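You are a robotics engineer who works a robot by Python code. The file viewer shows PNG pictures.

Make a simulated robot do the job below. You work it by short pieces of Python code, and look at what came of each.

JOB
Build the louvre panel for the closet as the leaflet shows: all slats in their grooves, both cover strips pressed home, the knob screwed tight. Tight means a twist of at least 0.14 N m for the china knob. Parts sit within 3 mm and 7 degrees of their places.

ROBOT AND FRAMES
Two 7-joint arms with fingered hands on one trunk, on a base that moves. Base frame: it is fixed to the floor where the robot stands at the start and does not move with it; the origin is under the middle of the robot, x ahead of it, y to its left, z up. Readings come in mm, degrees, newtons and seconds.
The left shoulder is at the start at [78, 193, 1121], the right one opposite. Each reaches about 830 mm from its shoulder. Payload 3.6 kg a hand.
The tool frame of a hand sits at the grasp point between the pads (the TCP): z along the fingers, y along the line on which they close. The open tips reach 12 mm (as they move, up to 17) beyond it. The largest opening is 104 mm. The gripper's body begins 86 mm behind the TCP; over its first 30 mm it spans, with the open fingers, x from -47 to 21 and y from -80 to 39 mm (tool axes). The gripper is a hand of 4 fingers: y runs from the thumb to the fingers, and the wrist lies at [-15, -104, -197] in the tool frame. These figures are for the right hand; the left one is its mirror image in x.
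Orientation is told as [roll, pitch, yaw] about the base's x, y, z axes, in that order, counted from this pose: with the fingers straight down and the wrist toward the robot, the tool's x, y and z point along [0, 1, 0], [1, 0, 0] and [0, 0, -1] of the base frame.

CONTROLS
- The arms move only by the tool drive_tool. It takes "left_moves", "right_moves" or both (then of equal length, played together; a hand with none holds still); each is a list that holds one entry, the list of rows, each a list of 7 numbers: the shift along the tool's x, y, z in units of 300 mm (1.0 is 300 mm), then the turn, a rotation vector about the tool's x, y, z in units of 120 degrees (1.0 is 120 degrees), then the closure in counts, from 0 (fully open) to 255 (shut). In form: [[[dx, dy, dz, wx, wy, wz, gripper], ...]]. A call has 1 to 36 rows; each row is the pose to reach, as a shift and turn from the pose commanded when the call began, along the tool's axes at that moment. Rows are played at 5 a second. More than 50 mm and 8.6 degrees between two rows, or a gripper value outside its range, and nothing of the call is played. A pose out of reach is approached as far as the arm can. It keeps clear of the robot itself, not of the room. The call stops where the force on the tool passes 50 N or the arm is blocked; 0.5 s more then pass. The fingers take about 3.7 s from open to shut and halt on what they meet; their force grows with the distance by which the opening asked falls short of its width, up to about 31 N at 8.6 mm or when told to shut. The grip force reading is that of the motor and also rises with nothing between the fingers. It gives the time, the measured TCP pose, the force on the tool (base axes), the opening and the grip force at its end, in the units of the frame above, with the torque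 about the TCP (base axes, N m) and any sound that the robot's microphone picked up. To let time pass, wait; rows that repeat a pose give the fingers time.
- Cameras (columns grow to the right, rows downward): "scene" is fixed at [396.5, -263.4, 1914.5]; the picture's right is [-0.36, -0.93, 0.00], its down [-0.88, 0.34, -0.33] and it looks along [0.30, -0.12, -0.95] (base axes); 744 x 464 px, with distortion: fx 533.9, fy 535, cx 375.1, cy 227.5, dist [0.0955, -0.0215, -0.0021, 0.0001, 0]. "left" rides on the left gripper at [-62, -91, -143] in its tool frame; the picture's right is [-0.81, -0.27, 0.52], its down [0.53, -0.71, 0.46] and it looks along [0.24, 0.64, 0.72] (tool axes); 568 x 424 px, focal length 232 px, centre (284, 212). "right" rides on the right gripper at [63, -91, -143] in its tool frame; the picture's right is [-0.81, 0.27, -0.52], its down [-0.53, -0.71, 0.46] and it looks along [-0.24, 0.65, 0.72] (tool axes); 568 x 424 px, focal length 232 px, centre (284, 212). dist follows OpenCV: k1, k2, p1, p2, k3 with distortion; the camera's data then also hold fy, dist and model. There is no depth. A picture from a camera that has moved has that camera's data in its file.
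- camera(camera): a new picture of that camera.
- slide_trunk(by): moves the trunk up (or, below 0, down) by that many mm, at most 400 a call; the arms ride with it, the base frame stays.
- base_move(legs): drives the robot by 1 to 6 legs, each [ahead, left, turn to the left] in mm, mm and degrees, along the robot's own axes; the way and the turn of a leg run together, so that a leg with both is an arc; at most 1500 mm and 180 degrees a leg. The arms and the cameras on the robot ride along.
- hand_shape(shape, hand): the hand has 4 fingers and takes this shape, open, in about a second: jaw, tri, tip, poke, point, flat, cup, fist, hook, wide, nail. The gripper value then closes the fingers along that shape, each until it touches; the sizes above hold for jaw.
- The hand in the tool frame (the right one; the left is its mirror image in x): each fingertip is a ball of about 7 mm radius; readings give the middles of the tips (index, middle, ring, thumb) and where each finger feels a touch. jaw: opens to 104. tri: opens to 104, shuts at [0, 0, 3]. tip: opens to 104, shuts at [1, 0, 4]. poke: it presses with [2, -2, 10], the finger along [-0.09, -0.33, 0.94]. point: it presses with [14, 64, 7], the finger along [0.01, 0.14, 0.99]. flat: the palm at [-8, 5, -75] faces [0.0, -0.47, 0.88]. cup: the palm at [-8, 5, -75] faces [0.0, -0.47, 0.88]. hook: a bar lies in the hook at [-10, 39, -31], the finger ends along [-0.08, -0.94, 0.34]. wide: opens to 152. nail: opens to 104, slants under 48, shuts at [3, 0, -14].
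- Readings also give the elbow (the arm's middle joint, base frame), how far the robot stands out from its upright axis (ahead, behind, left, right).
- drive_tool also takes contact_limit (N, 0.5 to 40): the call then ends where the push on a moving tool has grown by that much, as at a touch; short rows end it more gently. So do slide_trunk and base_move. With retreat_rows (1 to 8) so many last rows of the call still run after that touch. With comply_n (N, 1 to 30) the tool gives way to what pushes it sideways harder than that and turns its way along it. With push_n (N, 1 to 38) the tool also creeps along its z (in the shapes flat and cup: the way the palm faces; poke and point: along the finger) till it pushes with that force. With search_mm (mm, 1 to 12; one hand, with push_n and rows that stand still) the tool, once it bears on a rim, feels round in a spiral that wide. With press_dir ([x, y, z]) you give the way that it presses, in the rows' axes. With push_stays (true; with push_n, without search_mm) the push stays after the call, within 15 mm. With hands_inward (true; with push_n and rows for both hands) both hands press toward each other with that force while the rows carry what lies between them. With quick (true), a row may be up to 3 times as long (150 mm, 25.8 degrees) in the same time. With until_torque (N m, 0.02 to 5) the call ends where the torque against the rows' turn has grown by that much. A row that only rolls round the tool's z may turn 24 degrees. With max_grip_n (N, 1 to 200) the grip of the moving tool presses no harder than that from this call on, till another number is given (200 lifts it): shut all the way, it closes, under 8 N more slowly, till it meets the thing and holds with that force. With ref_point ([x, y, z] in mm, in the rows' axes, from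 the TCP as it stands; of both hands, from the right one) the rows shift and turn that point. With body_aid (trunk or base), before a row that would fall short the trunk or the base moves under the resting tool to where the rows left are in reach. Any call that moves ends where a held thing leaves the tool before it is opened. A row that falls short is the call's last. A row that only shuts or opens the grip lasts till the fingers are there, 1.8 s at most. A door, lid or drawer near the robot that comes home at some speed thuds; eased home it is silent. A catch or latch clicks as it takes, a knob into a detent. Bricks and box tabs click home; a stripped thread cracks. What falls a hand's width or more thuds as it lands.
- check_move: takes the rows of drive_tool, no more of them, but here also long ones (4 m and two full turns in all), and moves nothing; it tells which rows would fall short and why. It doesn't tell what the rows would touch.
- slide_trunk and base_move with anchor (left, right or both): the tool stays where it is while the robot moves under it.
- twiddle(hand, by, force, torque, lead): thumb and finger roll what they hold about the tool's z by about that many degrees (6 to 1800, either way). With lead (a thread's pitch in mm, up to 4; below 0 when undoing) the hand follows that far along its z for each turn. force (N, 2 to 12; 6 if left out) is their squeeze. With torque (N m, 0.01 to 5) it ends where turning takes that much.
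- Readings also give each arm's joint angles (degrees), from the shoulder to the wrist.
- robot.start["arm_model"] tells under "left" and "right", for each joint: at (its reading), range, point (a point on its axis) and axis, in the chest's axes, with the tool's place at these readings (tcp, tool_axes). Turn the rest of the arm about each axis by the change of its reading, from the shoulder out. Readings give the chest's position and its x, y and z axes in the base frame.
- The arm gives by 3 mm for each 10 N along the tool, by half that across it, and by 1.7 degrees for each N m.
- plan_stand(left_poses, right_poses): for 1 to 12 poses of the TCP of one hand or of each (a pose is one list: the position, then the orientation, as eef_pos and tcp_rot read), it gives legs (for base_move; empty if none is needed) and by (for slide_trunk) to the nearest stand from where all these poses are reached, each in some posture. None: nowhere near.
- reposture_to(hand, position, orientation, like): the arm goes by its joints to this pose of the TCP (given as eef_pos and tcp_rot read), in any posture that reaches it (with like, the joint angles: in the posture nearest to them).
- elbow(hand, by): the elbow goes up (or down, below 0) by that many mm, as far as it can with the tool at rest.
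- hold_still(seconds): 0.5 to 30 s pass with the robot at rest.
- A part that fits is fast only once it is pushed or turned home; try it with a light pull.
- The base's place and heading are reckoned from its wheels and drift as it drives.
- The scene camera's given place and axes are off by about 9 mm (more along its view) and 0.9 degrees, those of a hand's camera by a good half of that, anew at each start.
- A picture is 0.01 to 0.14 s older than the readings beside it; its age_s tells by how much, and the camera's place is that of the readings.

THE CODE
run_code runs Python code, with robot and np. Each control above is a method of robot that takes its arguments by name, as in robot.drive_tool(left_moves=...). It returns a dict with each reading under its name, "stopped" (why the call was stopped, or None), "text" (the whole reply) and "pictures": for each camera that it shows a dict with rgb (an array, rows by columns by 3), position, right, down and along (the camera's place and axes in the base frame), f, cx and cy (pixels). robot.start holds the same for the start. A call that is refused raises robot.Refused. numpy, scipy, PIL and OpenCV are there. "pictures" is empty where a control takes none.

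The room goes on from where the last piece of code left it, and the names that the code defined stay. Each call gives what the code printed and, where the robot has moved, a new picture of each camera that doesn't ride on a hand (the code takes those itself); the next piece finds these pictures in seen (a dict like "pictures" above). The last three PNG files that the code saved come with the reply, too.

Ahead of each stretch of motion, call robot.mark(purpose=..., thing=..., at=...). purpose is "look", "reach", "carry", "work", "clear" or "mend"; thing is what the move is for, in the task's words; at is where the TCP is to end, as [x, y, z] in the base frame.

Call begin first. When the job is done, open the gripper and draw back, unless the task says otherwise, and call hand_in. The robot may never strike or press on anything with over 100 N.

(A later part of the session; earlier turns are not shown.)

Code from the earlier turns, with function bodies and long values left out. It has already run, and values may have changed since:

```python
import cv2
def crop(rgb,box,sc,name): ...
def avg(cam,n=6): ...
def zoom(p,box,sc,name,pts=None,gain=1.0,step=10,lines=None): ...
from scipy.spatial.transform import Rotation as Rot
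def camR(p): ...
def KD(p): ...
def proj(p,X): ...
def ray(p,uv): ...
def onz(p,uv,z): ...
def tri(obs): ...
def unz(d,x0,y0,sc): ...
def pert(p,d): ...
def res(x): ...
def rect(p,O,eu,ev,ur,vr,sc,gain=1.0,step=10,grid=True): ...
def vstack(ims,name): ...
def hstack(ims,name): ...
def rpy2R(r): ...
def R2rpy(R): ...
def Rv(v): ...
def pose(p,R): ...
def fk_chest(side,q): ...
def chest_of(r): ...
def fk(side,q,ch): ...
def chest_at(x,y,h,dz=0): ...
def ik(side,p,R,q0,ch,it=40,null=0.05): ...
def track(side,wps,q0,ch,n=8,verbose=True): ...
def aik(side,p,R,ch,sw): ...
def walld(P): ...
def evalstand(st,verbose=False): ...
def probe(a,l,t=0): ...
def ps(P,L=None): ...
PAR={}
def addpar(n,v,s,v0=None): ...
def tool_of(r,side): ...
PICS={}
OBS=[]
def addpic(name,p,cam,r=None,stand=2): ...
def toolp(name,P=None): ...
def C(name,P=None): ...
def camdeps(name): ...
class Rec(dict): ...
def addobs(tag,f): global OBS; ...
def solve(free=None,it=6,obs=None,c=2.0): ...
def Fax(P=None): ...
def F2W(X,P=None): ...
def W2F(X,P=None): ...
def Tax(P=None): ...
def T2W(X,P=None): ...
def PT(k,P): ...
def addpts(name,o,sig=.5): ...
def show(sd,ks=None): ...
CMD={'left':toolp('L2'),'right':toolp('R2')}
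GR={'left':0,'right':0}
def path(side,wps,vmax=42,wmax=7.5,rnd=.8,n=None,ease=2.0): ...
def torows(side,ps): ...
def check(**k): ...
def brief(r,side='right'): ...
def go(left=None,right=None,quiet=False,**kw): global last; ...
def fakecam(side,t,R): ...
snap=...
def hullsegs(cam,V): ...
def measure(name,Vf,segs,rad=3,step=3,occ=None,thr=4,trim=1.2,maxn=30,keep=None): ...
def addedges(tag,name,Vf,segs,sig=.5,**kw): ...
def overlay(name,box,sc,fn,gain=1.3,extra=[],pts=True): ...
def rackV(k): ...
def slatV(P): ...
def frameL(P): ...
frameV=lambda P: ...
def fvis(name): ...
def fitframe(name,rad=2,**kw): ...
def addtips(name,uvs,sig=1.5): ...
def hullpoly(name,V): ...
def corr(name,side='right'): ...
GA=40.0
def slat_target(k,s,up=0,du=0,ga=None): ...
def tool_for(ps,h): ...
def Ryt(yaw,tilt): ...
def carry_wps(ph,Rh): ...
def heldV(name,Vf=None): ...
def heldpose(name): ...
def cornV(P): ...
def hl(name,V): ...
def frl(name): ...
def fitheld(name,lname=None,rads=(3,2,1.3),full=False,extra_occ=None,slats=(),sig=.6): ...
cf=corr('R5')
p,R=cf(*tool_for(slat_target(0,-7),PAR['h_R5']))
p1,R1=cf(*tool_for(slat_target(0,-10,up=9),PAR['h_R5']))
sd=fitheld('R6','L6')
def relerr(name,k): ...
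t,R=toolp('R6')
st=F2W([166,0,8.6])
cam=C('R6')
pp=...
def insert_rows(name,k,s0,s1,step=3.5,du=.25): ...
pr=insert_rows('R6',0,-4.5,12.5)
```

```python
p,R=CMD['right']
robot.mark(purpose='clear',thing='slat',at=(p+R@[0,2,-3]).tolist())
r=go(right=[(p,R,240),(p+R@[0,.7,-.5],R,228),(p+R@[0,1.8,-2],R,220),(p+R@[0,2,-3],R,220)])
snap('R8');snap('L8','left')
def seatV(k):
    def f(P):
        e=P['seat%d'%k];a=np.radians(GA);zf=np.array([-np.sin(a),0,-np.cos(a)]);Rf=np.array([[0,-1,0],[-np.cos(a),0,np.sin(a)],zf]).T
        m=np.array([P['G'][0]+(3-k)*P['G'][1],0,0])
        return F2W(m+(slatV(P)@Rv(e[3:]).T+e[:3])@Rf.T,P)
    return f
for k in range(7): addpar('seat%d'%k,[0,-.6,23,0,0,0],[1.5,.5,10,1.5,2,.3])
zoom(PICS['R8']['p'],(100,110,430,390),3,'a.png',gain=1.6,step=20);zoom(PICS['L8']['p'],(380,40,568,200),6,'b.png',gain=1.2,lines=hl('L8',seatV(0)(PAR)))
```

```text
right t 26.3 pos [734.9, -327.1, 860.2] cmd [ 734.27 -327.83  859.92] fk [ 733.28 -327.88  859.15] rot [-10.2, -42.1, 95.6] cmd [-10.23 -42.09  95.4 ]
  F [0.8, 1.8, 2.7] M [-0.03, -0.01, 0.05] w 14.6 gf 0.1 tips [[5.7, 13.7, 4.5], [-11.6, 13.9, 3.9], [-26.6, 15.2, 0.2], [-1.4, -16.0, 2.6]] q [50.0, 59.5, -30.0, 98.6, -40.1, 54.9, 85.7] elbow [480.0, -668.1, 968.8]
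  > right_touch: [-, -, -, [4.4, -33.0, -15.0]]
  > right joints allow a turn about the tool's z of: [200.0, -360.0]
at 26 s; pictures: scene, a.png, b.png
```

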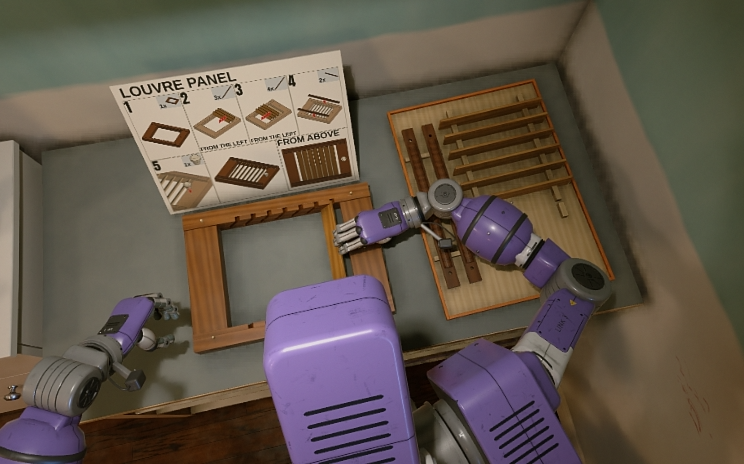

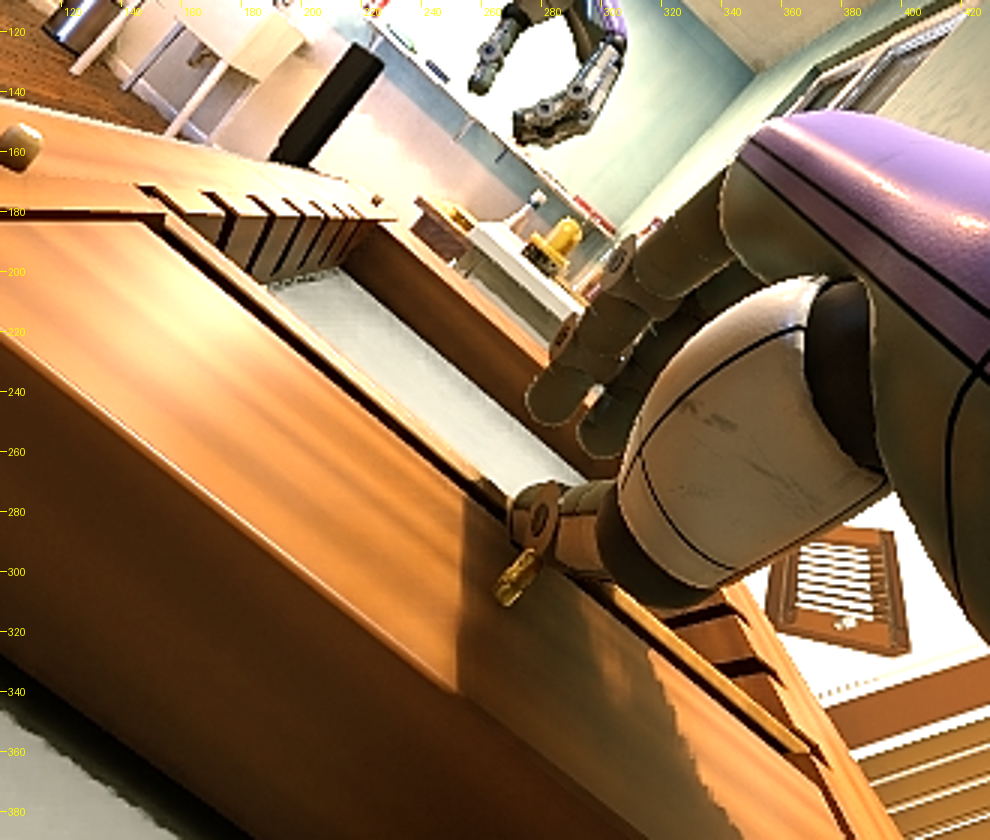

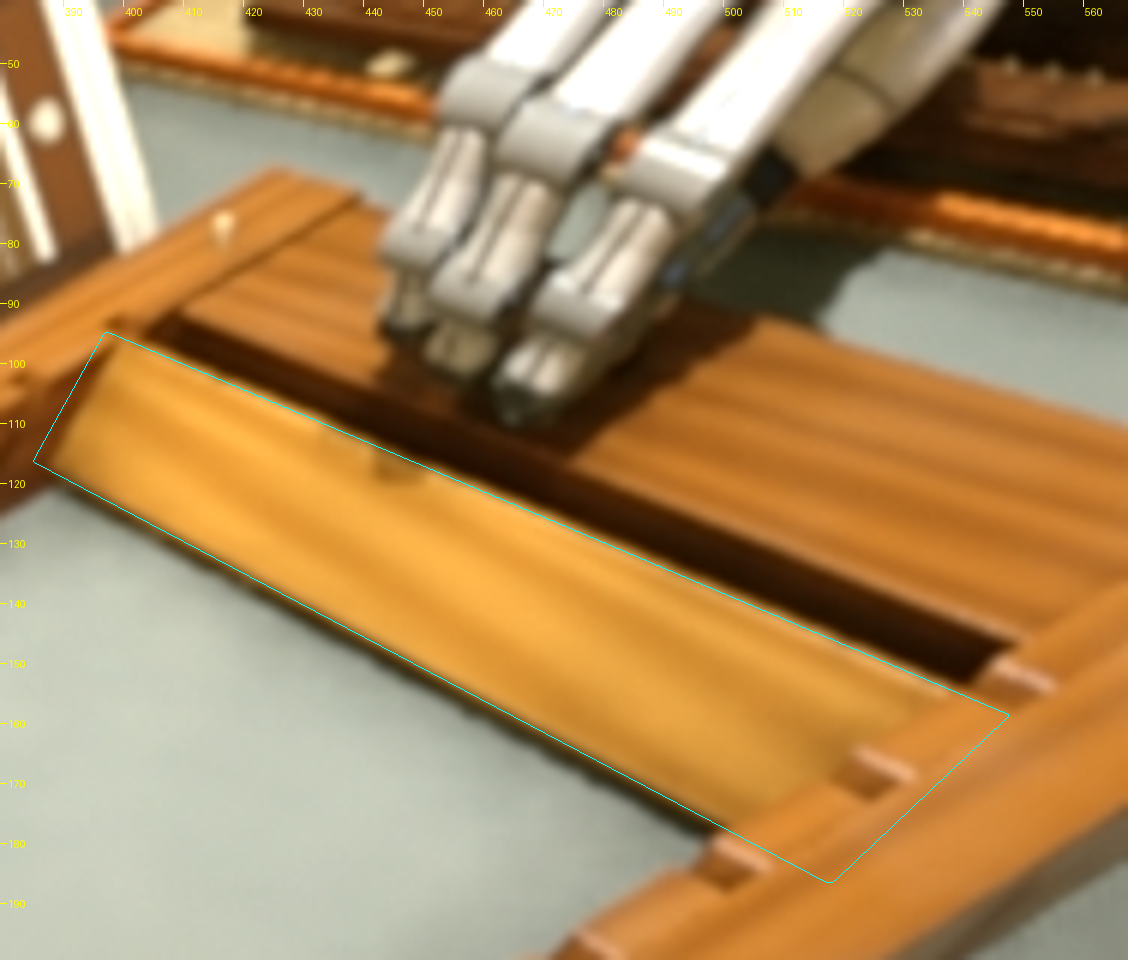

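```python
OFFT=toolp('R4')[0]-np.array([689.79,-715.39,839.62]);print(OFFT,toolp('R3')[0]-PICS['R3']['cmd'][0],toolp('R5')[0]-PICS['R5']['cmd'][0],toolp('R6')[0]-PICS['R6']['cmd'][0])
OFF=np.array([.7,0,.2])
hg=np.array([0,-1.2,13,0,0,8.])
def slatR(yaw,tilt): return rpy2R([0,-tilt,yaw])
def grasp_pose(k):
    p,R=tool_for((T2W([0,k*40,-PAR['Sd'][1]/2]),rpy2R([0,0,PAR['T'][3]])),hg);return p-OFF,R
def blend(f,ha,hb):
    y0=PAR['T'][3];y1=PAR['F'][3]+90
    return slatR(y0+(y1-y0)*f,GA*f)@Rv(ha[3:]+(hb[3:]-ha[3:])*f).T
def reach_wps(k,h):
    p0,R0_=CMD['right'];pg,Rg_=grasp_pose(k)
    p1=p0+R0_@[0,0,-14]+[0,0,12];w=[(p1,R0_,None,.5)]
    for f in (.75,.5,.25):
        p=pg+(p1-pg)*f;p[2]=900;w.append((p,blend(f,hg,h),210))
    return w+[(pg+[0,0,48],Rg_,210),(pg+[0,0,20],Rg_,210,.55),(pg,Rg_,210,.35)]
hk=PAR['h_R6'].copy()
pr=path('right',reach_wps(1,hk));t=check(right=pr);print(len(pr),t)
print(np.array([Tax()[1].T@(p-pr[-1][0]) for p,_,_ in pr[-7:]]))
if 'short' not in t:
    robot.mark(purpose='reach',thing='slat',at=pr[-1][0].tolist())
    r=go(right=pr)
    zoom(snap('R9'),(110,90,430,380),4,'a.png',gain=1.3,lines=hl('R9',rackV(1)(PAR))+hl('R9',rackV(2)(PAR)))
```

```text
[ 1.81 -0.21 -0.31] [0.91 0.   0.4 ] [-0.25  0.09  0.64] [0.15 0.69 0.14]
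20 every row is in reach
right fingertips at the last pose, as now bent (base frame): [[746.0, -713.0, 836.0], [746.0, -730.0, 836.0], [747.0, -746.0, 840.0], [716.0, -721.0, 836.0]]
[[-60.88  -7.23  55.82]
 [-34.37  -4.08  51.89]
 [-12.72  -1.51  44.69]
 [ -2.27  -0.27  30.81]
 [ -0.15  -0.02  14.26]
 [ -0.01  -0.     3.43]
 [  0.     0.     0.  ]]
right t 30.8 pos [732.2, -719.7, 841.0] cmd [ 731.28 -720.36  839.62] fk [ 730.77 -721.33  837.41] rot [-0.1, -0.1, 0.9] cmd [0.   0.   1.02]
  F [0.3, -0.2, 1.1] M [0.01, 0.04, 0.03] w 17.8 gf 0.0 tips [[7.0, 15.9, 3.1], [-11.4, 16.4, 3.9], [-26.9, 17.3, -0.3], [0.0, -17.1, 3.3]] q [22.4, 120.7, -45.2, 102.7, 43.5, 4.1, 75.4] elbow [447.5, -691.0, 1260.8]
  > right_touch: [-, [-12.2, 38.6, -4.2], -, -]
  > right joints allow a turn about the tool's z of: [170.0, -360.0]
at 31 s; pictures: scene, a.png
```

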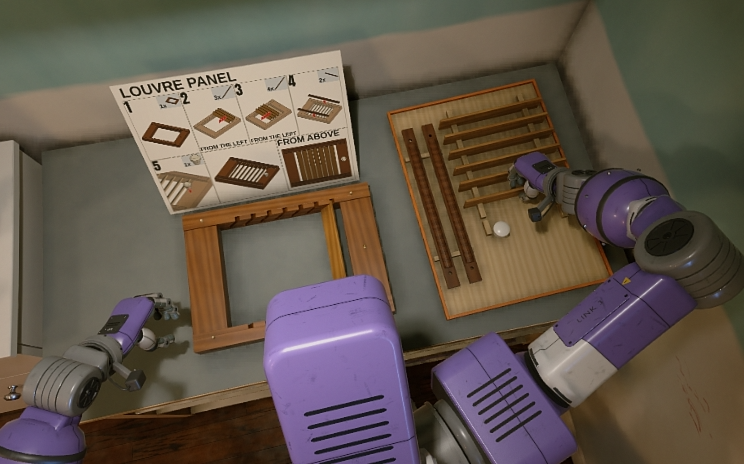

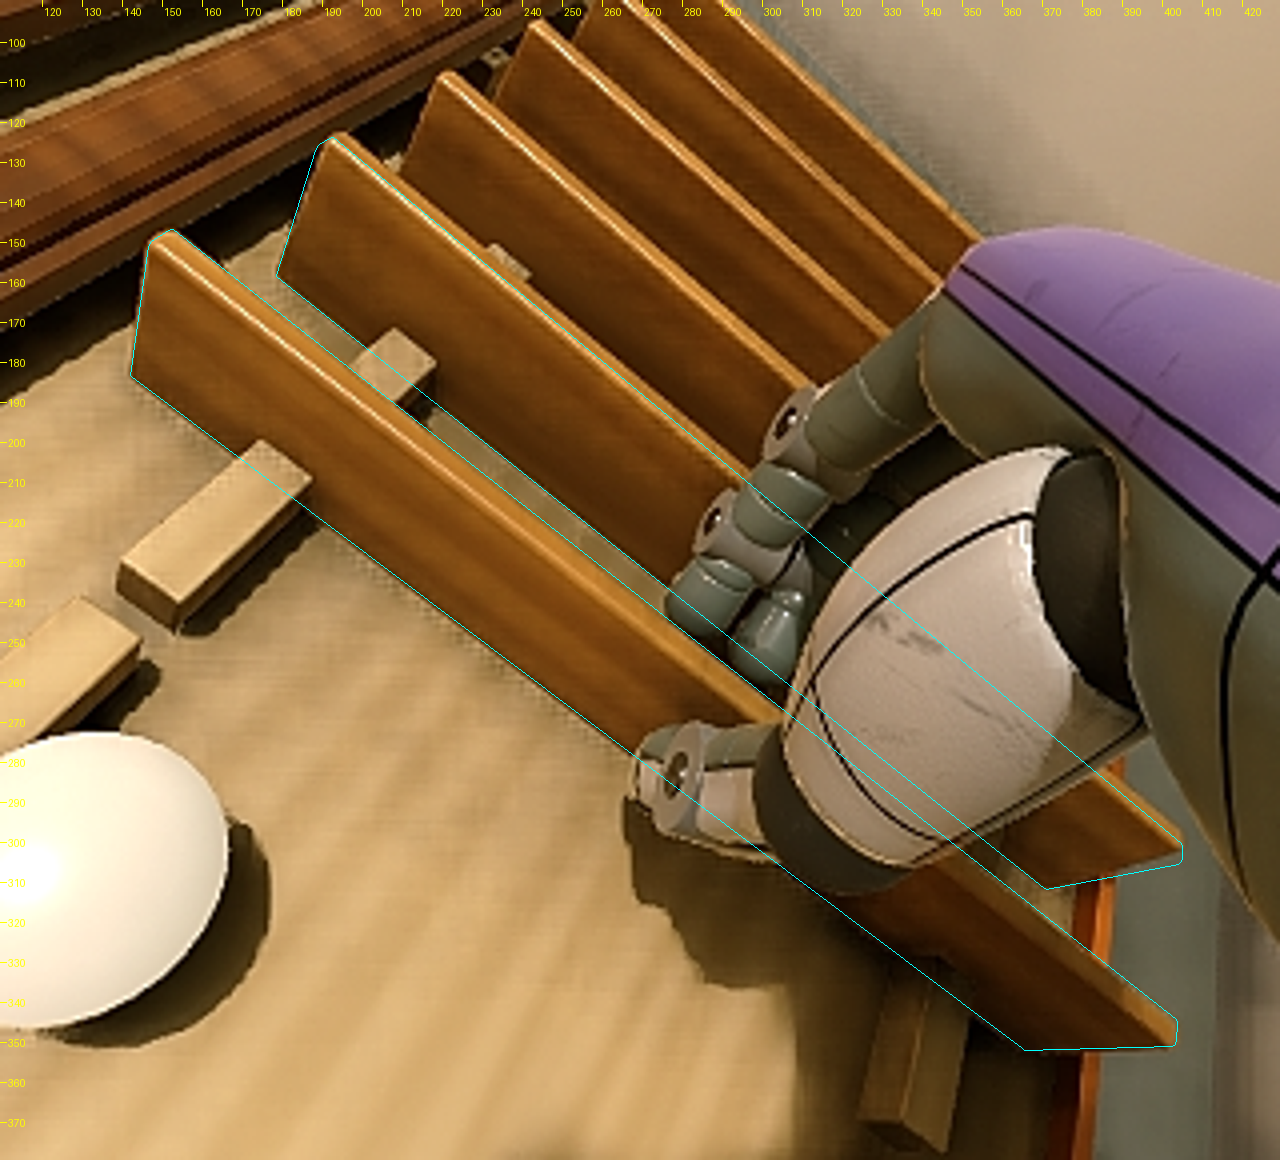

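```python
def carry_wps(k,h,s_=-10,up=5):
    p0,R0_=CMD['right'];ph,Rh=tool_for(slat_target(k,s_,up=up),h);ph=ph-OFFI
    w=[(p0+[0,0,16],R0_,255,.35),(p0+[0,0,60],R0_,255,.7)]
    pe=ph+Rh@[0,0,-22]+[0,0,3]
    for f in (.25,.5,.75):
        p=p0+(pe-p0)*f;p[2]=912;w.append((p,blend(f,hg,h)))
    return w+[(pe,Rh),(ph,Rh,255,.5)]
OFFI=np.array([0,.4,.3])
def cur(g): return (CMD['right'][0],CMD['right'][1],g)
def seated_occ(ks): return lambda n:[hullpoly(n,seatV(k)(PAR)) for k in ks]
def look_held(i,k,h0,show_=True,sig=[2,1.5,2,4,4,4],rads=(6,4,2.5,1.3)):
    rn,ln='R%d'%i,'L%d'%i
    snap(rn);snap(ln,'left');corr(rn);addpar('h_'+rn,h0,sig)
    sd=fitheld(rn,ln,rads=rads,extra_occ=seated_occ(range(k)));show(sd);relerr(rn,k)
    print('res',[(o['tag'],len(o['f'](PAR)),round(float(np.median(abs(o['f'](PAR)))),2)) for o in OBS[-4:]])
    if show_:
        overlay(rn,(110,110,430,400),4,'a.png',gain=1.6,pts=False);overlay(ln,(280,40,568,270),4.5,'b.png',gain=1.15,pts=False)
    return rn
r=go(right=[cur(255)]*2)
pr=path('right',carry_wps(1,hk),wmax=7);t=check(right=pr);print(len(pr),t)
if 'short' not in t and r['right_finger_force']>20:
    robot.mark(purpose='carry',thing='slat',at=pr[-1][0].tolist())
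    r=go(right=pr)
    rn=look_held(10,1,hk)
```

```text
right t 32.5 pos [732.2, -719.6, 840.8] cmd [ 731.28 -720.36  839.62] fk [ 730.41 -720.41  837.01] rot [-0.1, -0.2, 1.2] cmd [0.   0.   1.02]
  F [0.3, -0.3, 0.1] M [0.0, 0.02, 0.12] w 1.3 gf 31.5 tips [[5.0, 7.8, 3.2], [-10.8, 6.0, 3.8], [-27.2, 4.6, 0.7], [0.3, -7.1, 2.1]] q [22.3, 120.7, -45.2, 102.7, 43.4, 4.4, 75.3] elbow [447.2, -692.9, 1260.4]
  > left_mean force: [-0.15, 0.09, 0.13]
  > right_mean force: [0.0, -0.11, 0.08]
  > right_touch: [[4.7, 3.8, 3.4], [-9.2, 3.2, 3.9], [-28.0, -1.5, 0.5], [1.2, -2.7, 3.2]]
  > right joints allow a turn about the tool's z of: [170.0, -360.0]
20 every row is in reach
right fingertips at the last pose, as now bent (base frame): [[734.0, -299.0, 881.0], [749.0, -300.0, 881.0], [766.0, -304.0, 884.0], [738.0, -311.0, 872.0]]
right t 37.2 pos [739.4, -307.9, 878.4] cmd [ 738.13 -307.46  878.46] fk [ 738.08 -308.26  877.66] rot [-10.2, -41.7, 95.3] cmd [-10.22 -41.72  95.26]
  F [-0.2, 0.7, -0.3] M [0.02, -0.01, 0.0] w 0.0 gf 31.1 tips [[5.5, 10.1, 3.7], [-13.9, 3.8, 3.1], [-27.0, 1.3, -0.5], [3.7, -6.2, 2.2]] q [-43.2, 119.1, 36.5, 101.3, 28.8, 46.2, 34.9] elbow [564.2, -654.6, 1142.5]
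  > right_touch: [[7.0, 5.7, 3.5], [-12.2, -0.1, 3.1], [-23.9, -3.1, -1.1], [2.1, -1.8, 1.9]]
  > right joints allow a turn about the tool's z of: [40.0, -240.0]
h_R10 [-1.82 -1.4  13.21  1.48  0.99  9.91] +- [0.22 0.15 0.21 0.38 0.17 0.12]
e_R10 [-0.54  0.78 -0.76  0.04  0.    0.06] +- [0.14 0.13 0.09 0.04 0.04 0.05]
e_L10 [-0.18 -0.01  0.06  0.01  0.01 -0.04] +- [0.22 0.22 0.34 0.05 0.05 0.04]
near end (len,across,depth) [ -2.15   1.66 -14.76] far end [ -2.1    6.16 -12.5 ] rot [-1.15  0.56 -1.08]
res [('held@R10', 45, 0.82), ('fr@R10', 149, 0.34), ('held@L10', 65, 0.77), ('fr@L10', 311, 0.15)]
at 37 s; pictures: scene, a.png, b.png
```

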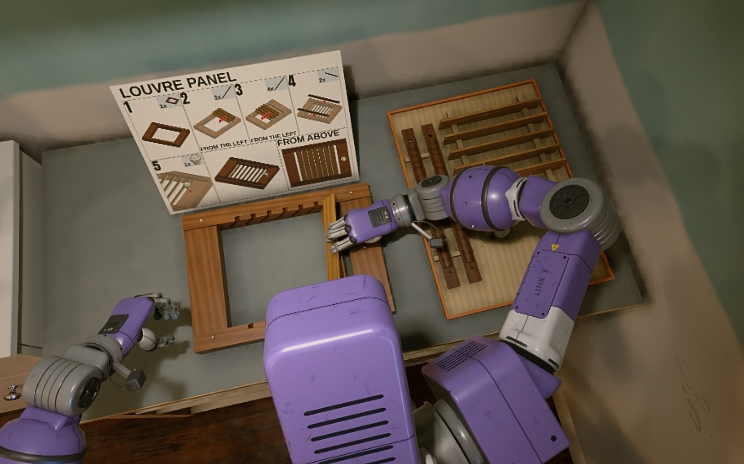

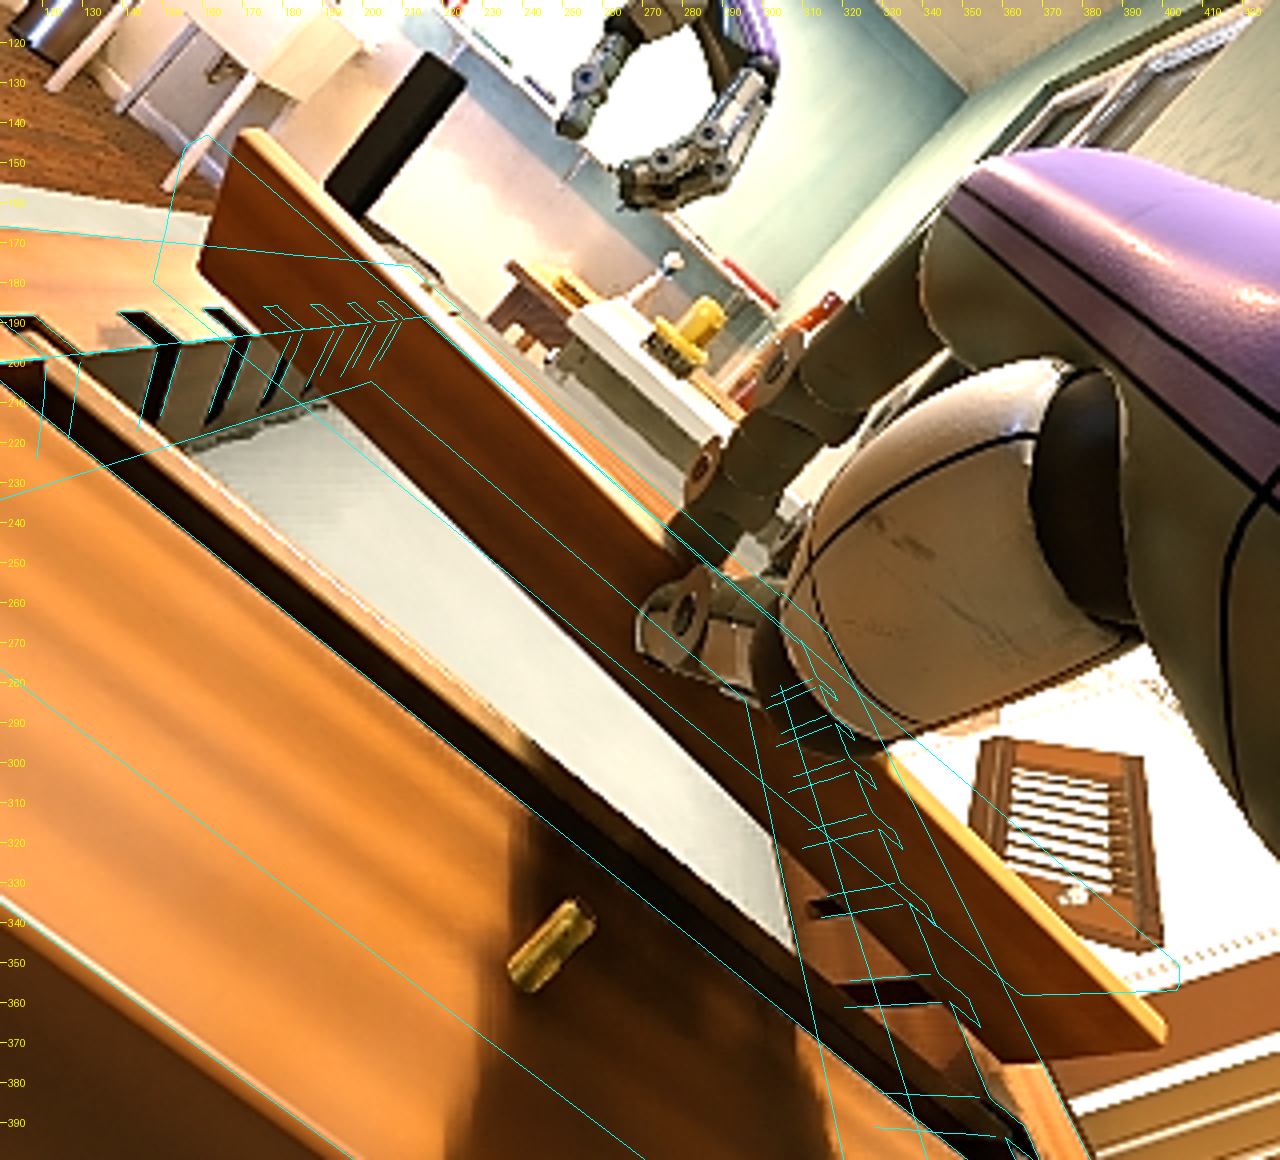

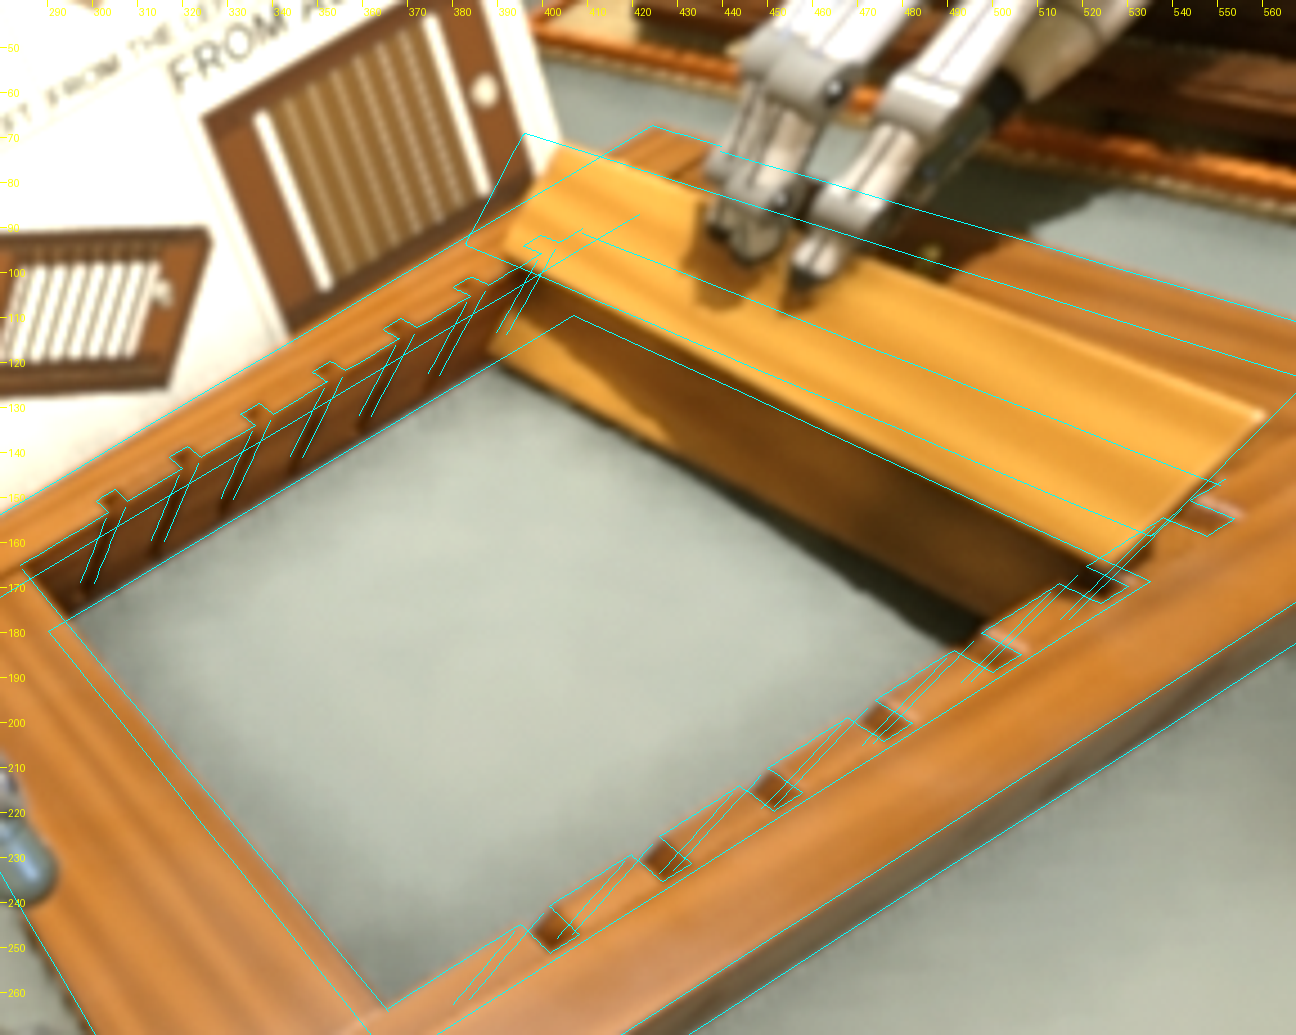

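```python
def gradmaps(n,s_):
    im=cv2.GaussianBlur(PICS[n]['p']['rgb'].astype(np.float32),(0,0),s_)
    return cv2.Sobel(im,cv2.CV_32F,1,0)/8*s_,cv2.Sobel(im,cv2.CV_32F,0,1)/8*s_
def coarse(rn,ln,h0,sig,seed=0):
    t,R=toolp(rn);L,W,th=PAR['Sd'];xs=np.r_[np.linspace(-L/2,-50,9),np.linspace(28,L/2,12)];zs=np.linspace(-W/2+2,W/2-2,9)
    def samples(sy):
        X=[(x,sy*th/2*.8,W/2) for x in xs]+[(x,th/2*.8,-W/2) for x in xs];D=[(1,0,0)]*len(X)
        E=[(sx*L/2,sy*th/2,z) for sx in (1,-1) for z in zs];return np.array(X+E),np.array(D+[(0,0,1)]*len(E))
    S_={rn:samples(-1),ln:samples(1)};cams_={n:C(n) for n in S_};rng=np.random.default_rng(seed)
    Gm={s_:{n:gradmaps(n,s_) for n in S_} for s_ in (2.5,1.0)}
    def score(Hs,s_):
        Rm=R@Rot.from_rotvec(np.radians(Hs[:,3:])).as_matrix();c=t+Hs[:,:3]@R.T;tot=0
        for n,(X,D) in S_.items():
            Wp=c[:,None]+np.einsum('nij,kj->nki',Rm,X);Wd=Wp+np.einsum('nij,kj->nki',Rm,D)
            uv=proj(cams_[n],Wp.reshape(-1,3));d=proj(cams_[n],Wd.reshape(-1,3))-uv;d/=np.linalg.norm(d,axis=1)[:,None]
            iu=np.round(uv).astype(int);ok=(iu[:,0]>=0)&(iu[:,0]<568)&(iu[:,1]>=0)&(iu[:,1]<424);iu[~ok]=0
            gx,gy=Gm[s_][n];g=np.linalg.norm(gx[iu[:,1],iu[:,0]]*-d[:,1:2]+gy[iu[:,1],iu[:,0]]*d[:,0:1],axis=1);gt=np.linalg.norm(gx[iu[:,1],iu[:,0]]*d[:,0:1]+gy[iu[:,1],iu[:,0]]*d[:,1:2],axis=1)
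            tot=tot+np.where(ok,np.sqrt(np.clip(g-1.5*gt,0,30)),2.5).reshape(len(Hs),-1).mean(1)
        return tot
    Hs=np.array(h0)+rng.normal(size=(8000,6))*sig;sc=score(Hs,2.5)
    for f,s_ in ((.4,2.5),(.25,2.5),(.15,2.5),(.12,1.0),(.07,1.0),(.04,1.0)):
        top=Hs[np.argsort(-sc)[:60]];Hs=np.r_[top,np.repeat(top,50,0)+rng.normal(size=(3000,6))*np.array(sig)*f];sc=score(Hs,s_)
    print('coarse',Hs[sc.argmax()],sc.max());return Hs[sc.argmax()]
def fit_held(i,k,h0=None,show_=True):
    rn,ln='R%d'%i,'L%d'%i
    if h0 is None:
        tp=np.array(PICS[rn]['r']['right_fingertips']);j=2 if PICS[rn]['r']['right_shape']=='jaw' else 1
        h0=coarse(rn,ln,[0,-1,14,1,0,np.degrees(np.arctan2(tp[0,1]-tp[j,1],tp[0,0]-tp[j,0]))+1.5],[2.5,1.5,3,5,2.5,2.5])
    else: h0=coarse(rn,ln,h0,[1,1,1.5,2,1.5,1.5])
    addpar('h_'+rn,h0,[2,1.5,2,4,4,4]);PAR['e_'+rn][:]=0
    sd=fitheld(rn,ln,rads=(2.5,2,1.3),extra_occ=seated_occ(range(k)));show(sd);relerr(rn,k)
    print('res',[(o['tag'],len(o['f'](PAR)),round(float(np.median(abs(o['f'](PAR)))),2)) for o in OBS[-4:]])
    if show_:
        overlay(rn,(110,110,430,400),3.2,'a.png',gain=1.6,pts=False);overlay(ln,(280,40,568,270),3.6,'b.png',gain=1.15,pts=False)
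    return rn
def look_held(i,k,h0=None,show_=True):
    snap('R%d'%i);snap('L%d'%i,'left');corr('R%d'%i);return fit_held(i,k,h0,show_)
rn=fit_held(10,1)
```

```text
coarse [ 2.13 -2.91 16.39 -0.94 -2.34 17.04] 8.530556222482753
h_R10 [ 0.54 -2.71 17.61 -0.38 -1.65 16.97] +- [0.21 0.13 0.17 0.24 0.15 0.1 ]
e_R10 [-0.63  0.67 -0.69  0.01 -0.01  0.03] +- [0.14 0.13 0.1  0.04 0.04 0.05]
e_L10 [-0.05 -0.1  -0.26  0.03  0.03  0.01] +- [0.21 0.22 0.34 0.05 0.05 0.04]
near end (len,across,depth) [-1.59 15.64 -6.03] far end [ -0.15  -9.62 -12.6 ] rot [-3.23 -1.76  6.05]
res [('held@R10', 82, 0.32), ('fr@R10', 164, 0.28), ('held@L10', 80, 0.35), ('fr@L10', 314, 0.13)]
at 37 s; pictures: a.png, b.png
```

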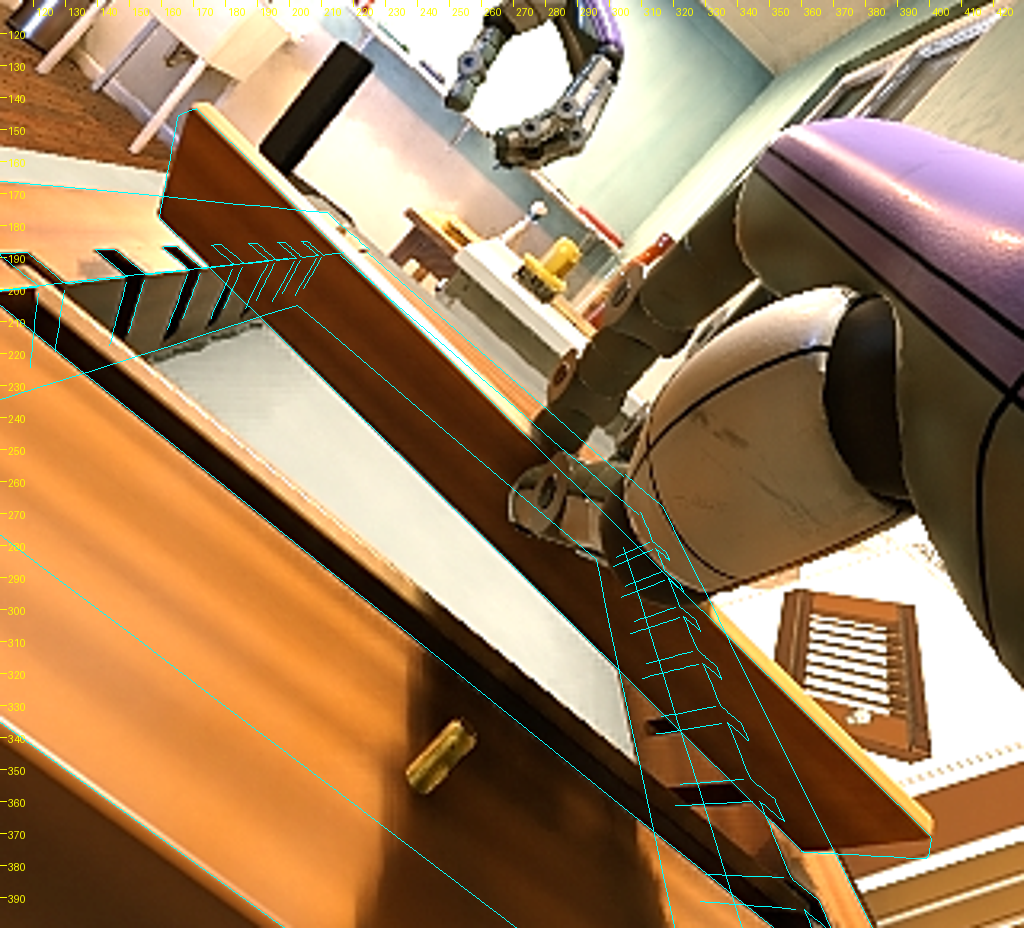

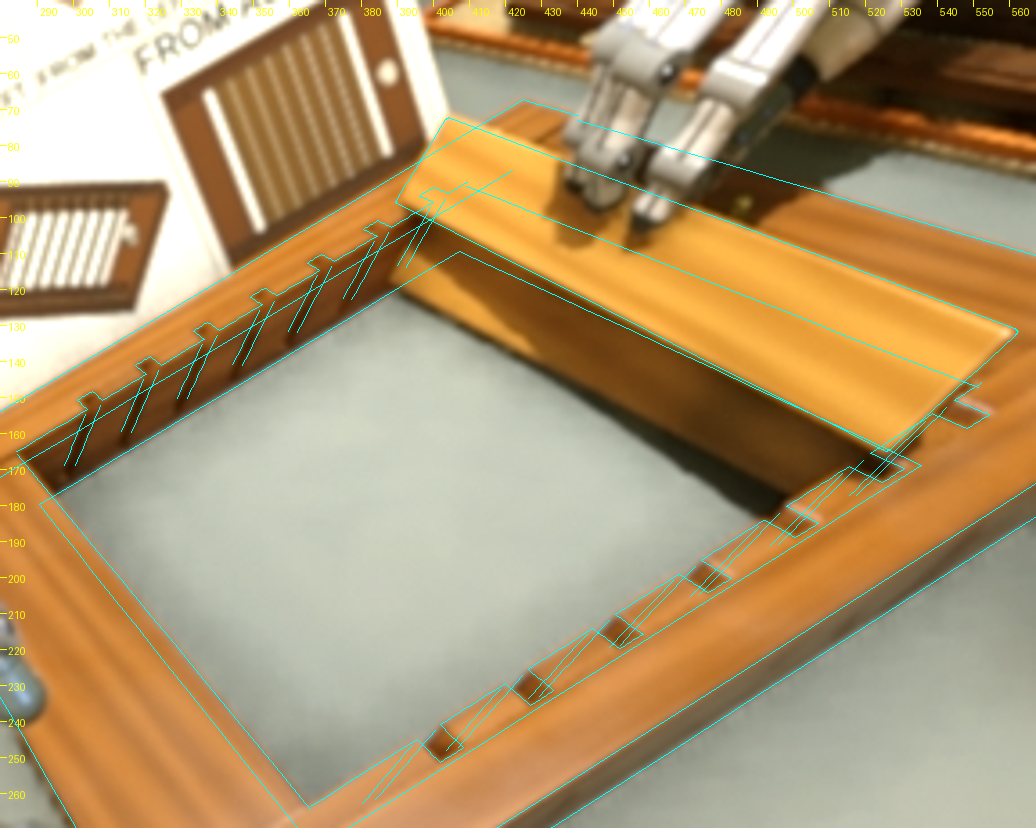

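```python
import inspect
def fitheld(name,lname=None,rads=(3,2,1.3),full=False,extra_occ=None,sig=.6):
    Vf=heldV(name)
    for rad in rads:
        for n in (name,lname):
            if n is None: continue
            oc=[]
            if n==lname:
                t,R=toolp(name);oc=[hullpoly(n,t+np.array([[x,y,z] for x in (-42,22) for y,z in ((20,16),(-20,14),(50,-40),(-70,-70),(40,-130),(-90,-130))])@R.T)]
            addedges('held',n,Vf,hullsegs(C(n),Vf(PAR))+([(7,19)] if n==name else []),rad=rad,maxn=24,trim=.8,step=1.5,sig=sig if n==name else 1.0,occ=oc,keep=fvis(n))
            fitframe(n,min(rad,2),sig=.8 if n==name else 1.2,occ=oc+[hullpoly(n,Vf(PAR))]+(extra_occ(n) if extra_occ else []))
        sd=solve(None if full else ['h_'+name,'e_'+name]+(['e_'+lname] if lname else []),it=4)
    return sd
def coarse(rn,ln,h0,sig,seed=0):
    t,R=toolp(rn);L,W,th=PAR['Sd'];xs=np.r_[np.linspace(-L/2,-50,10),np.linspace(28,L/2,10)];zs=np.linspace(-W/2+2,W/2-2,9)
    def samples(sy):
        X=[(x,sy*th/2*.85,W/2-.3) for x in xs]+[(x,th/2*.85,-W/2+.3) for x in xs]+([(x,-th/2*.85,-W/2+.3) for x in xs] if sy<0 else []);D=[(1,0,0)]*len(X)
        E=[(sx*L/2,sy*th/2,z) for sx in (1,-1) for z in zs];return np.array(X+E),np.array(D+[(0,0,1)]*len(E))
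    S_={rn:samples(-1),ln:samples(1)};cams_={n:C(n) for n in S_};rng=np.random.default_rng(seed)
    Gm={s_:{n:gradmaps(n,s_) for n in S_} for s_ in (2.,1.0)}
    def score(Hs,s_):
        Rm=R@Rot.from_rotvec(np.radians(Hs[:,3:])).as_matrix();c=t+Hs[:,:3]@R.T;tot=0
        for n,(X,D) in S_.items():
            Wp=c[:,None]+np.einsum('nij,kj->nki',Rm,X);Wd=Wp+np.einsum('nij,kj->nki',Rm,D)
            uv=proj(cams_[n],Wp.reshape(-1,3));d=proj(cams_[n],Wd.reshape(-1,3))-uv;d/=np.linalg.norm(d,axis=1)[:,None]
            iu=np.round(uv).astype(int);ok=(iu[:,0]>=0)&(iu[:,0]<568)&(iu[:,1]>=0)&(iu[:,1]<424);iu[~ok]=0
            gx,gy=Gm[s_][n];gx=gx[iu[:,1],iu[:,0]];gy=gy[iu[:,1],iu[:,0]];g=np.linalg.norm(gx*-d[:,1:2]+gy*d[:,0:1],axis=1);gt=np.linalg.norm(gx*d[:,0:1]+gy*d[:,1:2],axis=1)
            tot=tot+np.where(ok,np.sqrt(np.clip(g-1.5*gt,0,30)),2.5).reshape(len(Hs),-1).mean(1)
        return tot
    Hs=np.array(h0)+rng.normal(size=(8000,6))*sig;sc=score(Hs,2.)
    for f,s_ in ((.4,2.),(.25,2.),(.2,1.),(.12,1.0),(.07,1.0),(.04,1.0)):
        top=Hs[np.argsort(-sc)[:80]];Hs=np.r_[top,np.repeat(top,50,0)+rng.normal(size=(4000,6))*np.array(sig)*f];sc=score(Hs,s_)
    print('coarse',Hs[sc.argmax()],sc.max());return Hs[sc.argmax()]
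print(slatV(PAR)[[7,19]])
rn=fit_held(10,1);print(W2F(heldV('R10',cornV)(PAR)))
```

```text
[[-118.91   -2.4   -19.57]
 [ 118.91   -2.4   -19.57]]
coarse [ 2.73 -0.4  16.86  5.78 -1.27 17.59] 8.989714869092792
h_R10 [ 1.12 -0.67 17.16  6.47 -1.01 17.29] +- [0.18 0.11 0.13 0.22 0.12 0.1 ]
e_R10 [-0.55  0.68 -0.69  0.03  0.    0.04] +- [0.14 0.12 0.09 0.04 0.04 0.05]
e_L10 [-0.11 -0.08 -0.18  0.02  0.01 -0.01] +- [0.21 0.22 0.33 0.05 0.05 0.04]
near end (len,across,depth) [-0.65 15.66 -5.81] far end [  0.94 -10.59 -13.88] rot [ 3.61 -1.75  6.4 ]
res [('held@R10', 110, 0.23), ('fr@R10', 157, 0.29), ('held@L10', 80, 0.24), ('fr@L10', 315, 0.13)]
[[  76.5  -118.56   12.93]
 [  97.86 -119.33   46.53]
 [ 101.79  117.67    2.24]
 [ 123.15  116.9    35.84]
 [  72.19 -117.95   16.11]
 [ 121.    117.2    37.43]]
at 37 s; pictures: a.png, b.png
```

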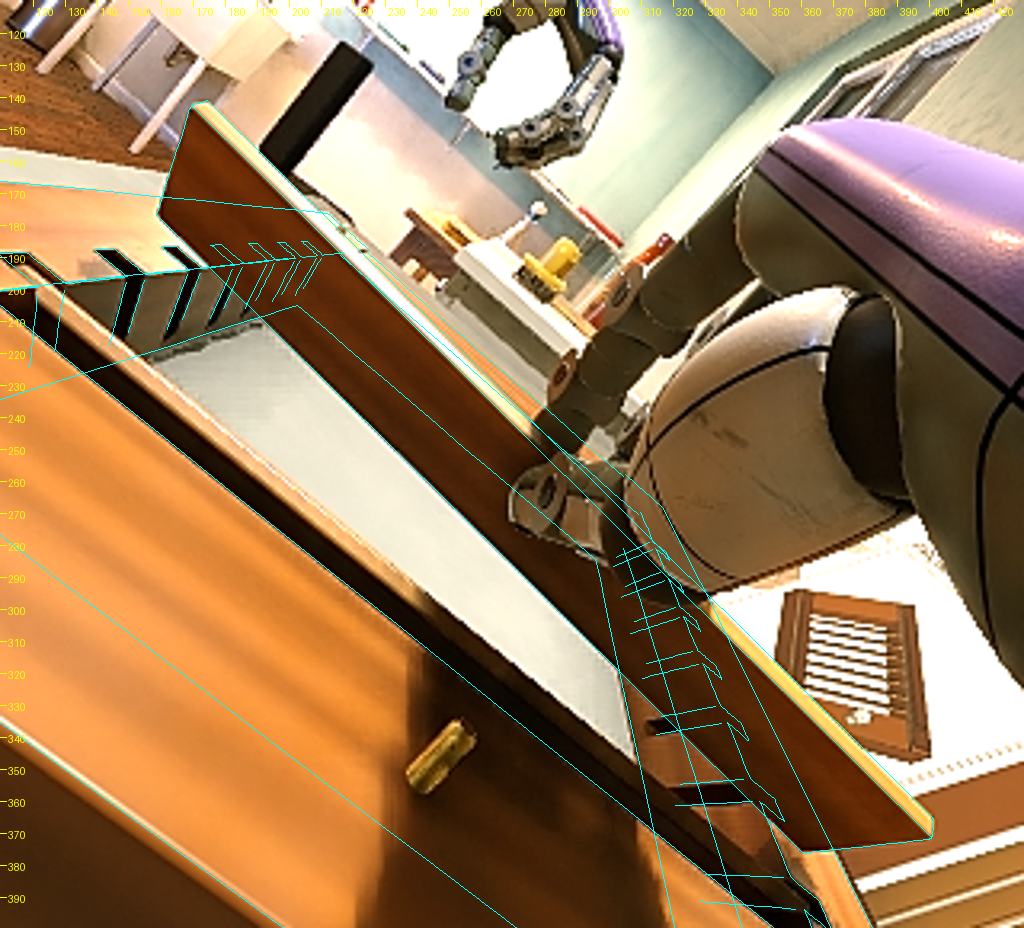

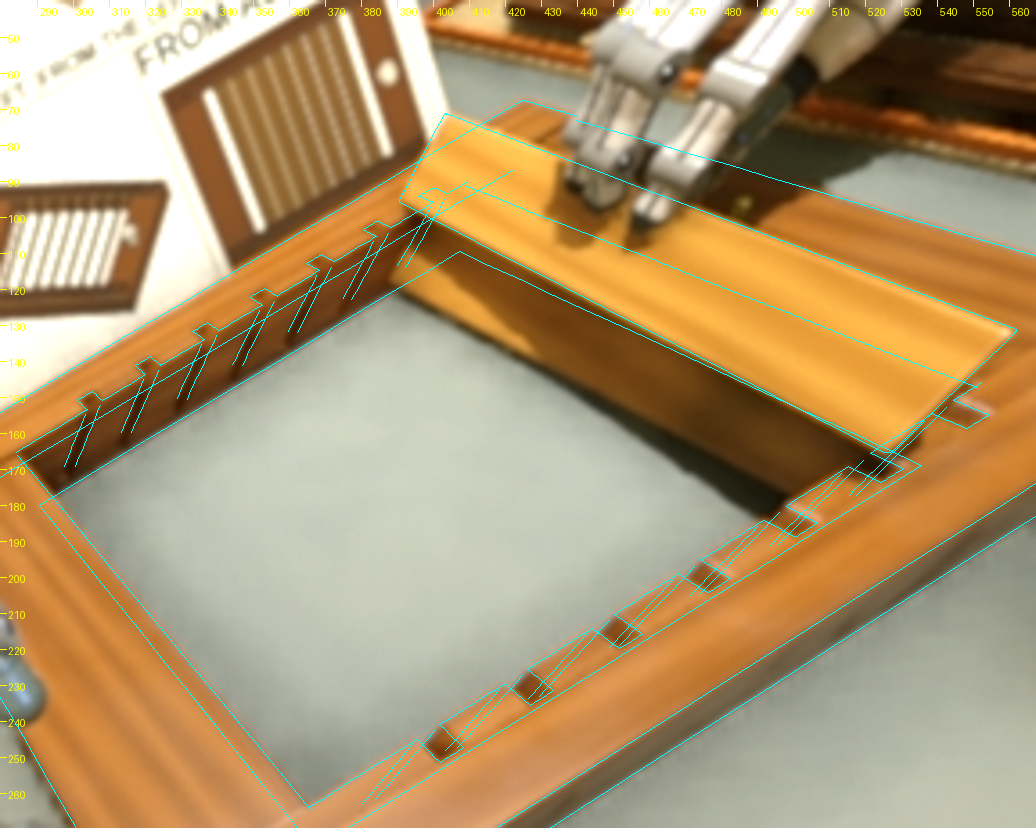

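```python
def studpix(k,h,ga=None):
    for s_ in (10,14):
        tt,RR=tool_for(slat_target(k,s_,ga=ga),h);print(s_,'stud top in tool',RR.T@(st-tt),'px',proj(fakecam('right',tt,RR),st),'tcp',W2F(tt),'cam',W2F(fakecam('right',tt,RR)['position']),'wrist',W2F(tt+RR@[-15,-104,-197]))
studpix(1,PAR['h_R10']);studpix(1,PAR['h_R10'],38)
def align(rn,k,s_=-7,ga=None,lift=3):
    cf=corr(rn);h=PAR['h_'+rn];p,R=cf(*tool_for(slat_target(k,s_,ga=ga,du=.25),h))
    p0,R0_=CMD['right'];w=Rot.from_matrix(R@R0_.T).as_rotvec()
    n=int(max(3,np.ceil(np.degrees(np.linalg.norm(w))/3)+1));rows=[]
    for f in np.linspace(0,1,n+1)[1:]:
        rows.append((p0+(p-p0)*(f*f*(3-2*f)),Rot.from_rotvec(w*np.sin(f*np.pi/2)).as_matrix()@R0_,GR['right']))
    robot.mark(purpose='carry',thing='slat',at=p.tolist());return go(right=rows)
align('R10',1,-8,ga=38.5)
rn=look_held(11,1,PAR['h_R10'])
```

```text
10 stud top in tool [ 18.51 -50.3  -39.17] px [[269.79 305.59]] tcp [100.63   1.46  20.1 ] cam [272.4  -27.19  43.7 ] wrist [307.34  53.27  86.71]
14 stud top in tool [ 18.51 -49.85 -43.14] px [[274.31 303.11]] tcp [98.06  1.46 17.04] cam [269.83 -27.19  40.64] wrist [304.77  53.27  83.64]
10 stud top in tool [ 19.22 -52.83 -37.36] px [[264.89 310.93]] tcp [99.65  1.46 20.94] cam [270.49 -27.19  50.52] wrist [303.91  53.27  94.72]
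14 stud top in tool [ 19.27 -52.51 -41.35] px [[269.15 308.81]] tcp [97.08  1.46 17.87] cam [267.92 -27.19  47.45] wrist [301.34  53.27  91.65]
right t 38.5 pos [739.4, -308.8, 874.5] cmd [ 739.04 -309.61  874.6 ] fk [ 738.37 -309.    874.62] rot [-14.7, -43.1, 104.2] cmd [-14.6  -42.82 104.26]
  F [0.4, 0.2, 0.9] M [0.01, 0.02, -0.01] w 1.2 gf 30.8 tips [[7.1, 8.4, 3.4], [-8.0, 7.1, 4.2], [-28.7, 3.0, -0.9], [2.2, -6.9, 1.7]] q [-46.2, 122.1, 37.6, 95.5, 26.9, 54.6, 32.9] elbow [581.9, -646.6, 1138.9]
  > right_touch: [[7.4, 4.7, 4.2], [-7.2, 2.2, 3.7], [-26.7, -1.1, 0.0], [2.5, -2.1, 3.3]]
  > right joints allow a turn about the tool's z of: [60.0, -240.0]
coarse [ 2.13 -1.11 17.07  3.94  0.61 11.8 ] 8.346447701083633
h_R11 [ 1.66 -1.27 17.03  4.42  0.63 11.71] +- [0.17 0.11 0.15 0.22 0.12 0.09]
e_R11 [-0.83  1.26  0.51  0.05 -0.11  0.06] +- [0.16 0.13 0.08 0.04 0.03 0.05]
e_L11 [ 0.09 -0.24 -0.41  0.01  0.02  0.02] +- [0.21 0.21 0.33 0.05 0.05 0.04]
near end (len,across,depth) [  1.19 -10.5  -10.83] far end [ 2.39 12.5  -4.4 ] rot [-0.65  1.58 -5.54]
res [('held@R11', 110, 0.25), ('fr@R11', 145, 0.3), ('held@L11', 78, 0.15), ('fr@L11', 305, 0.14)]
at 39 s; pictures: scene, a.png, b.png
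```

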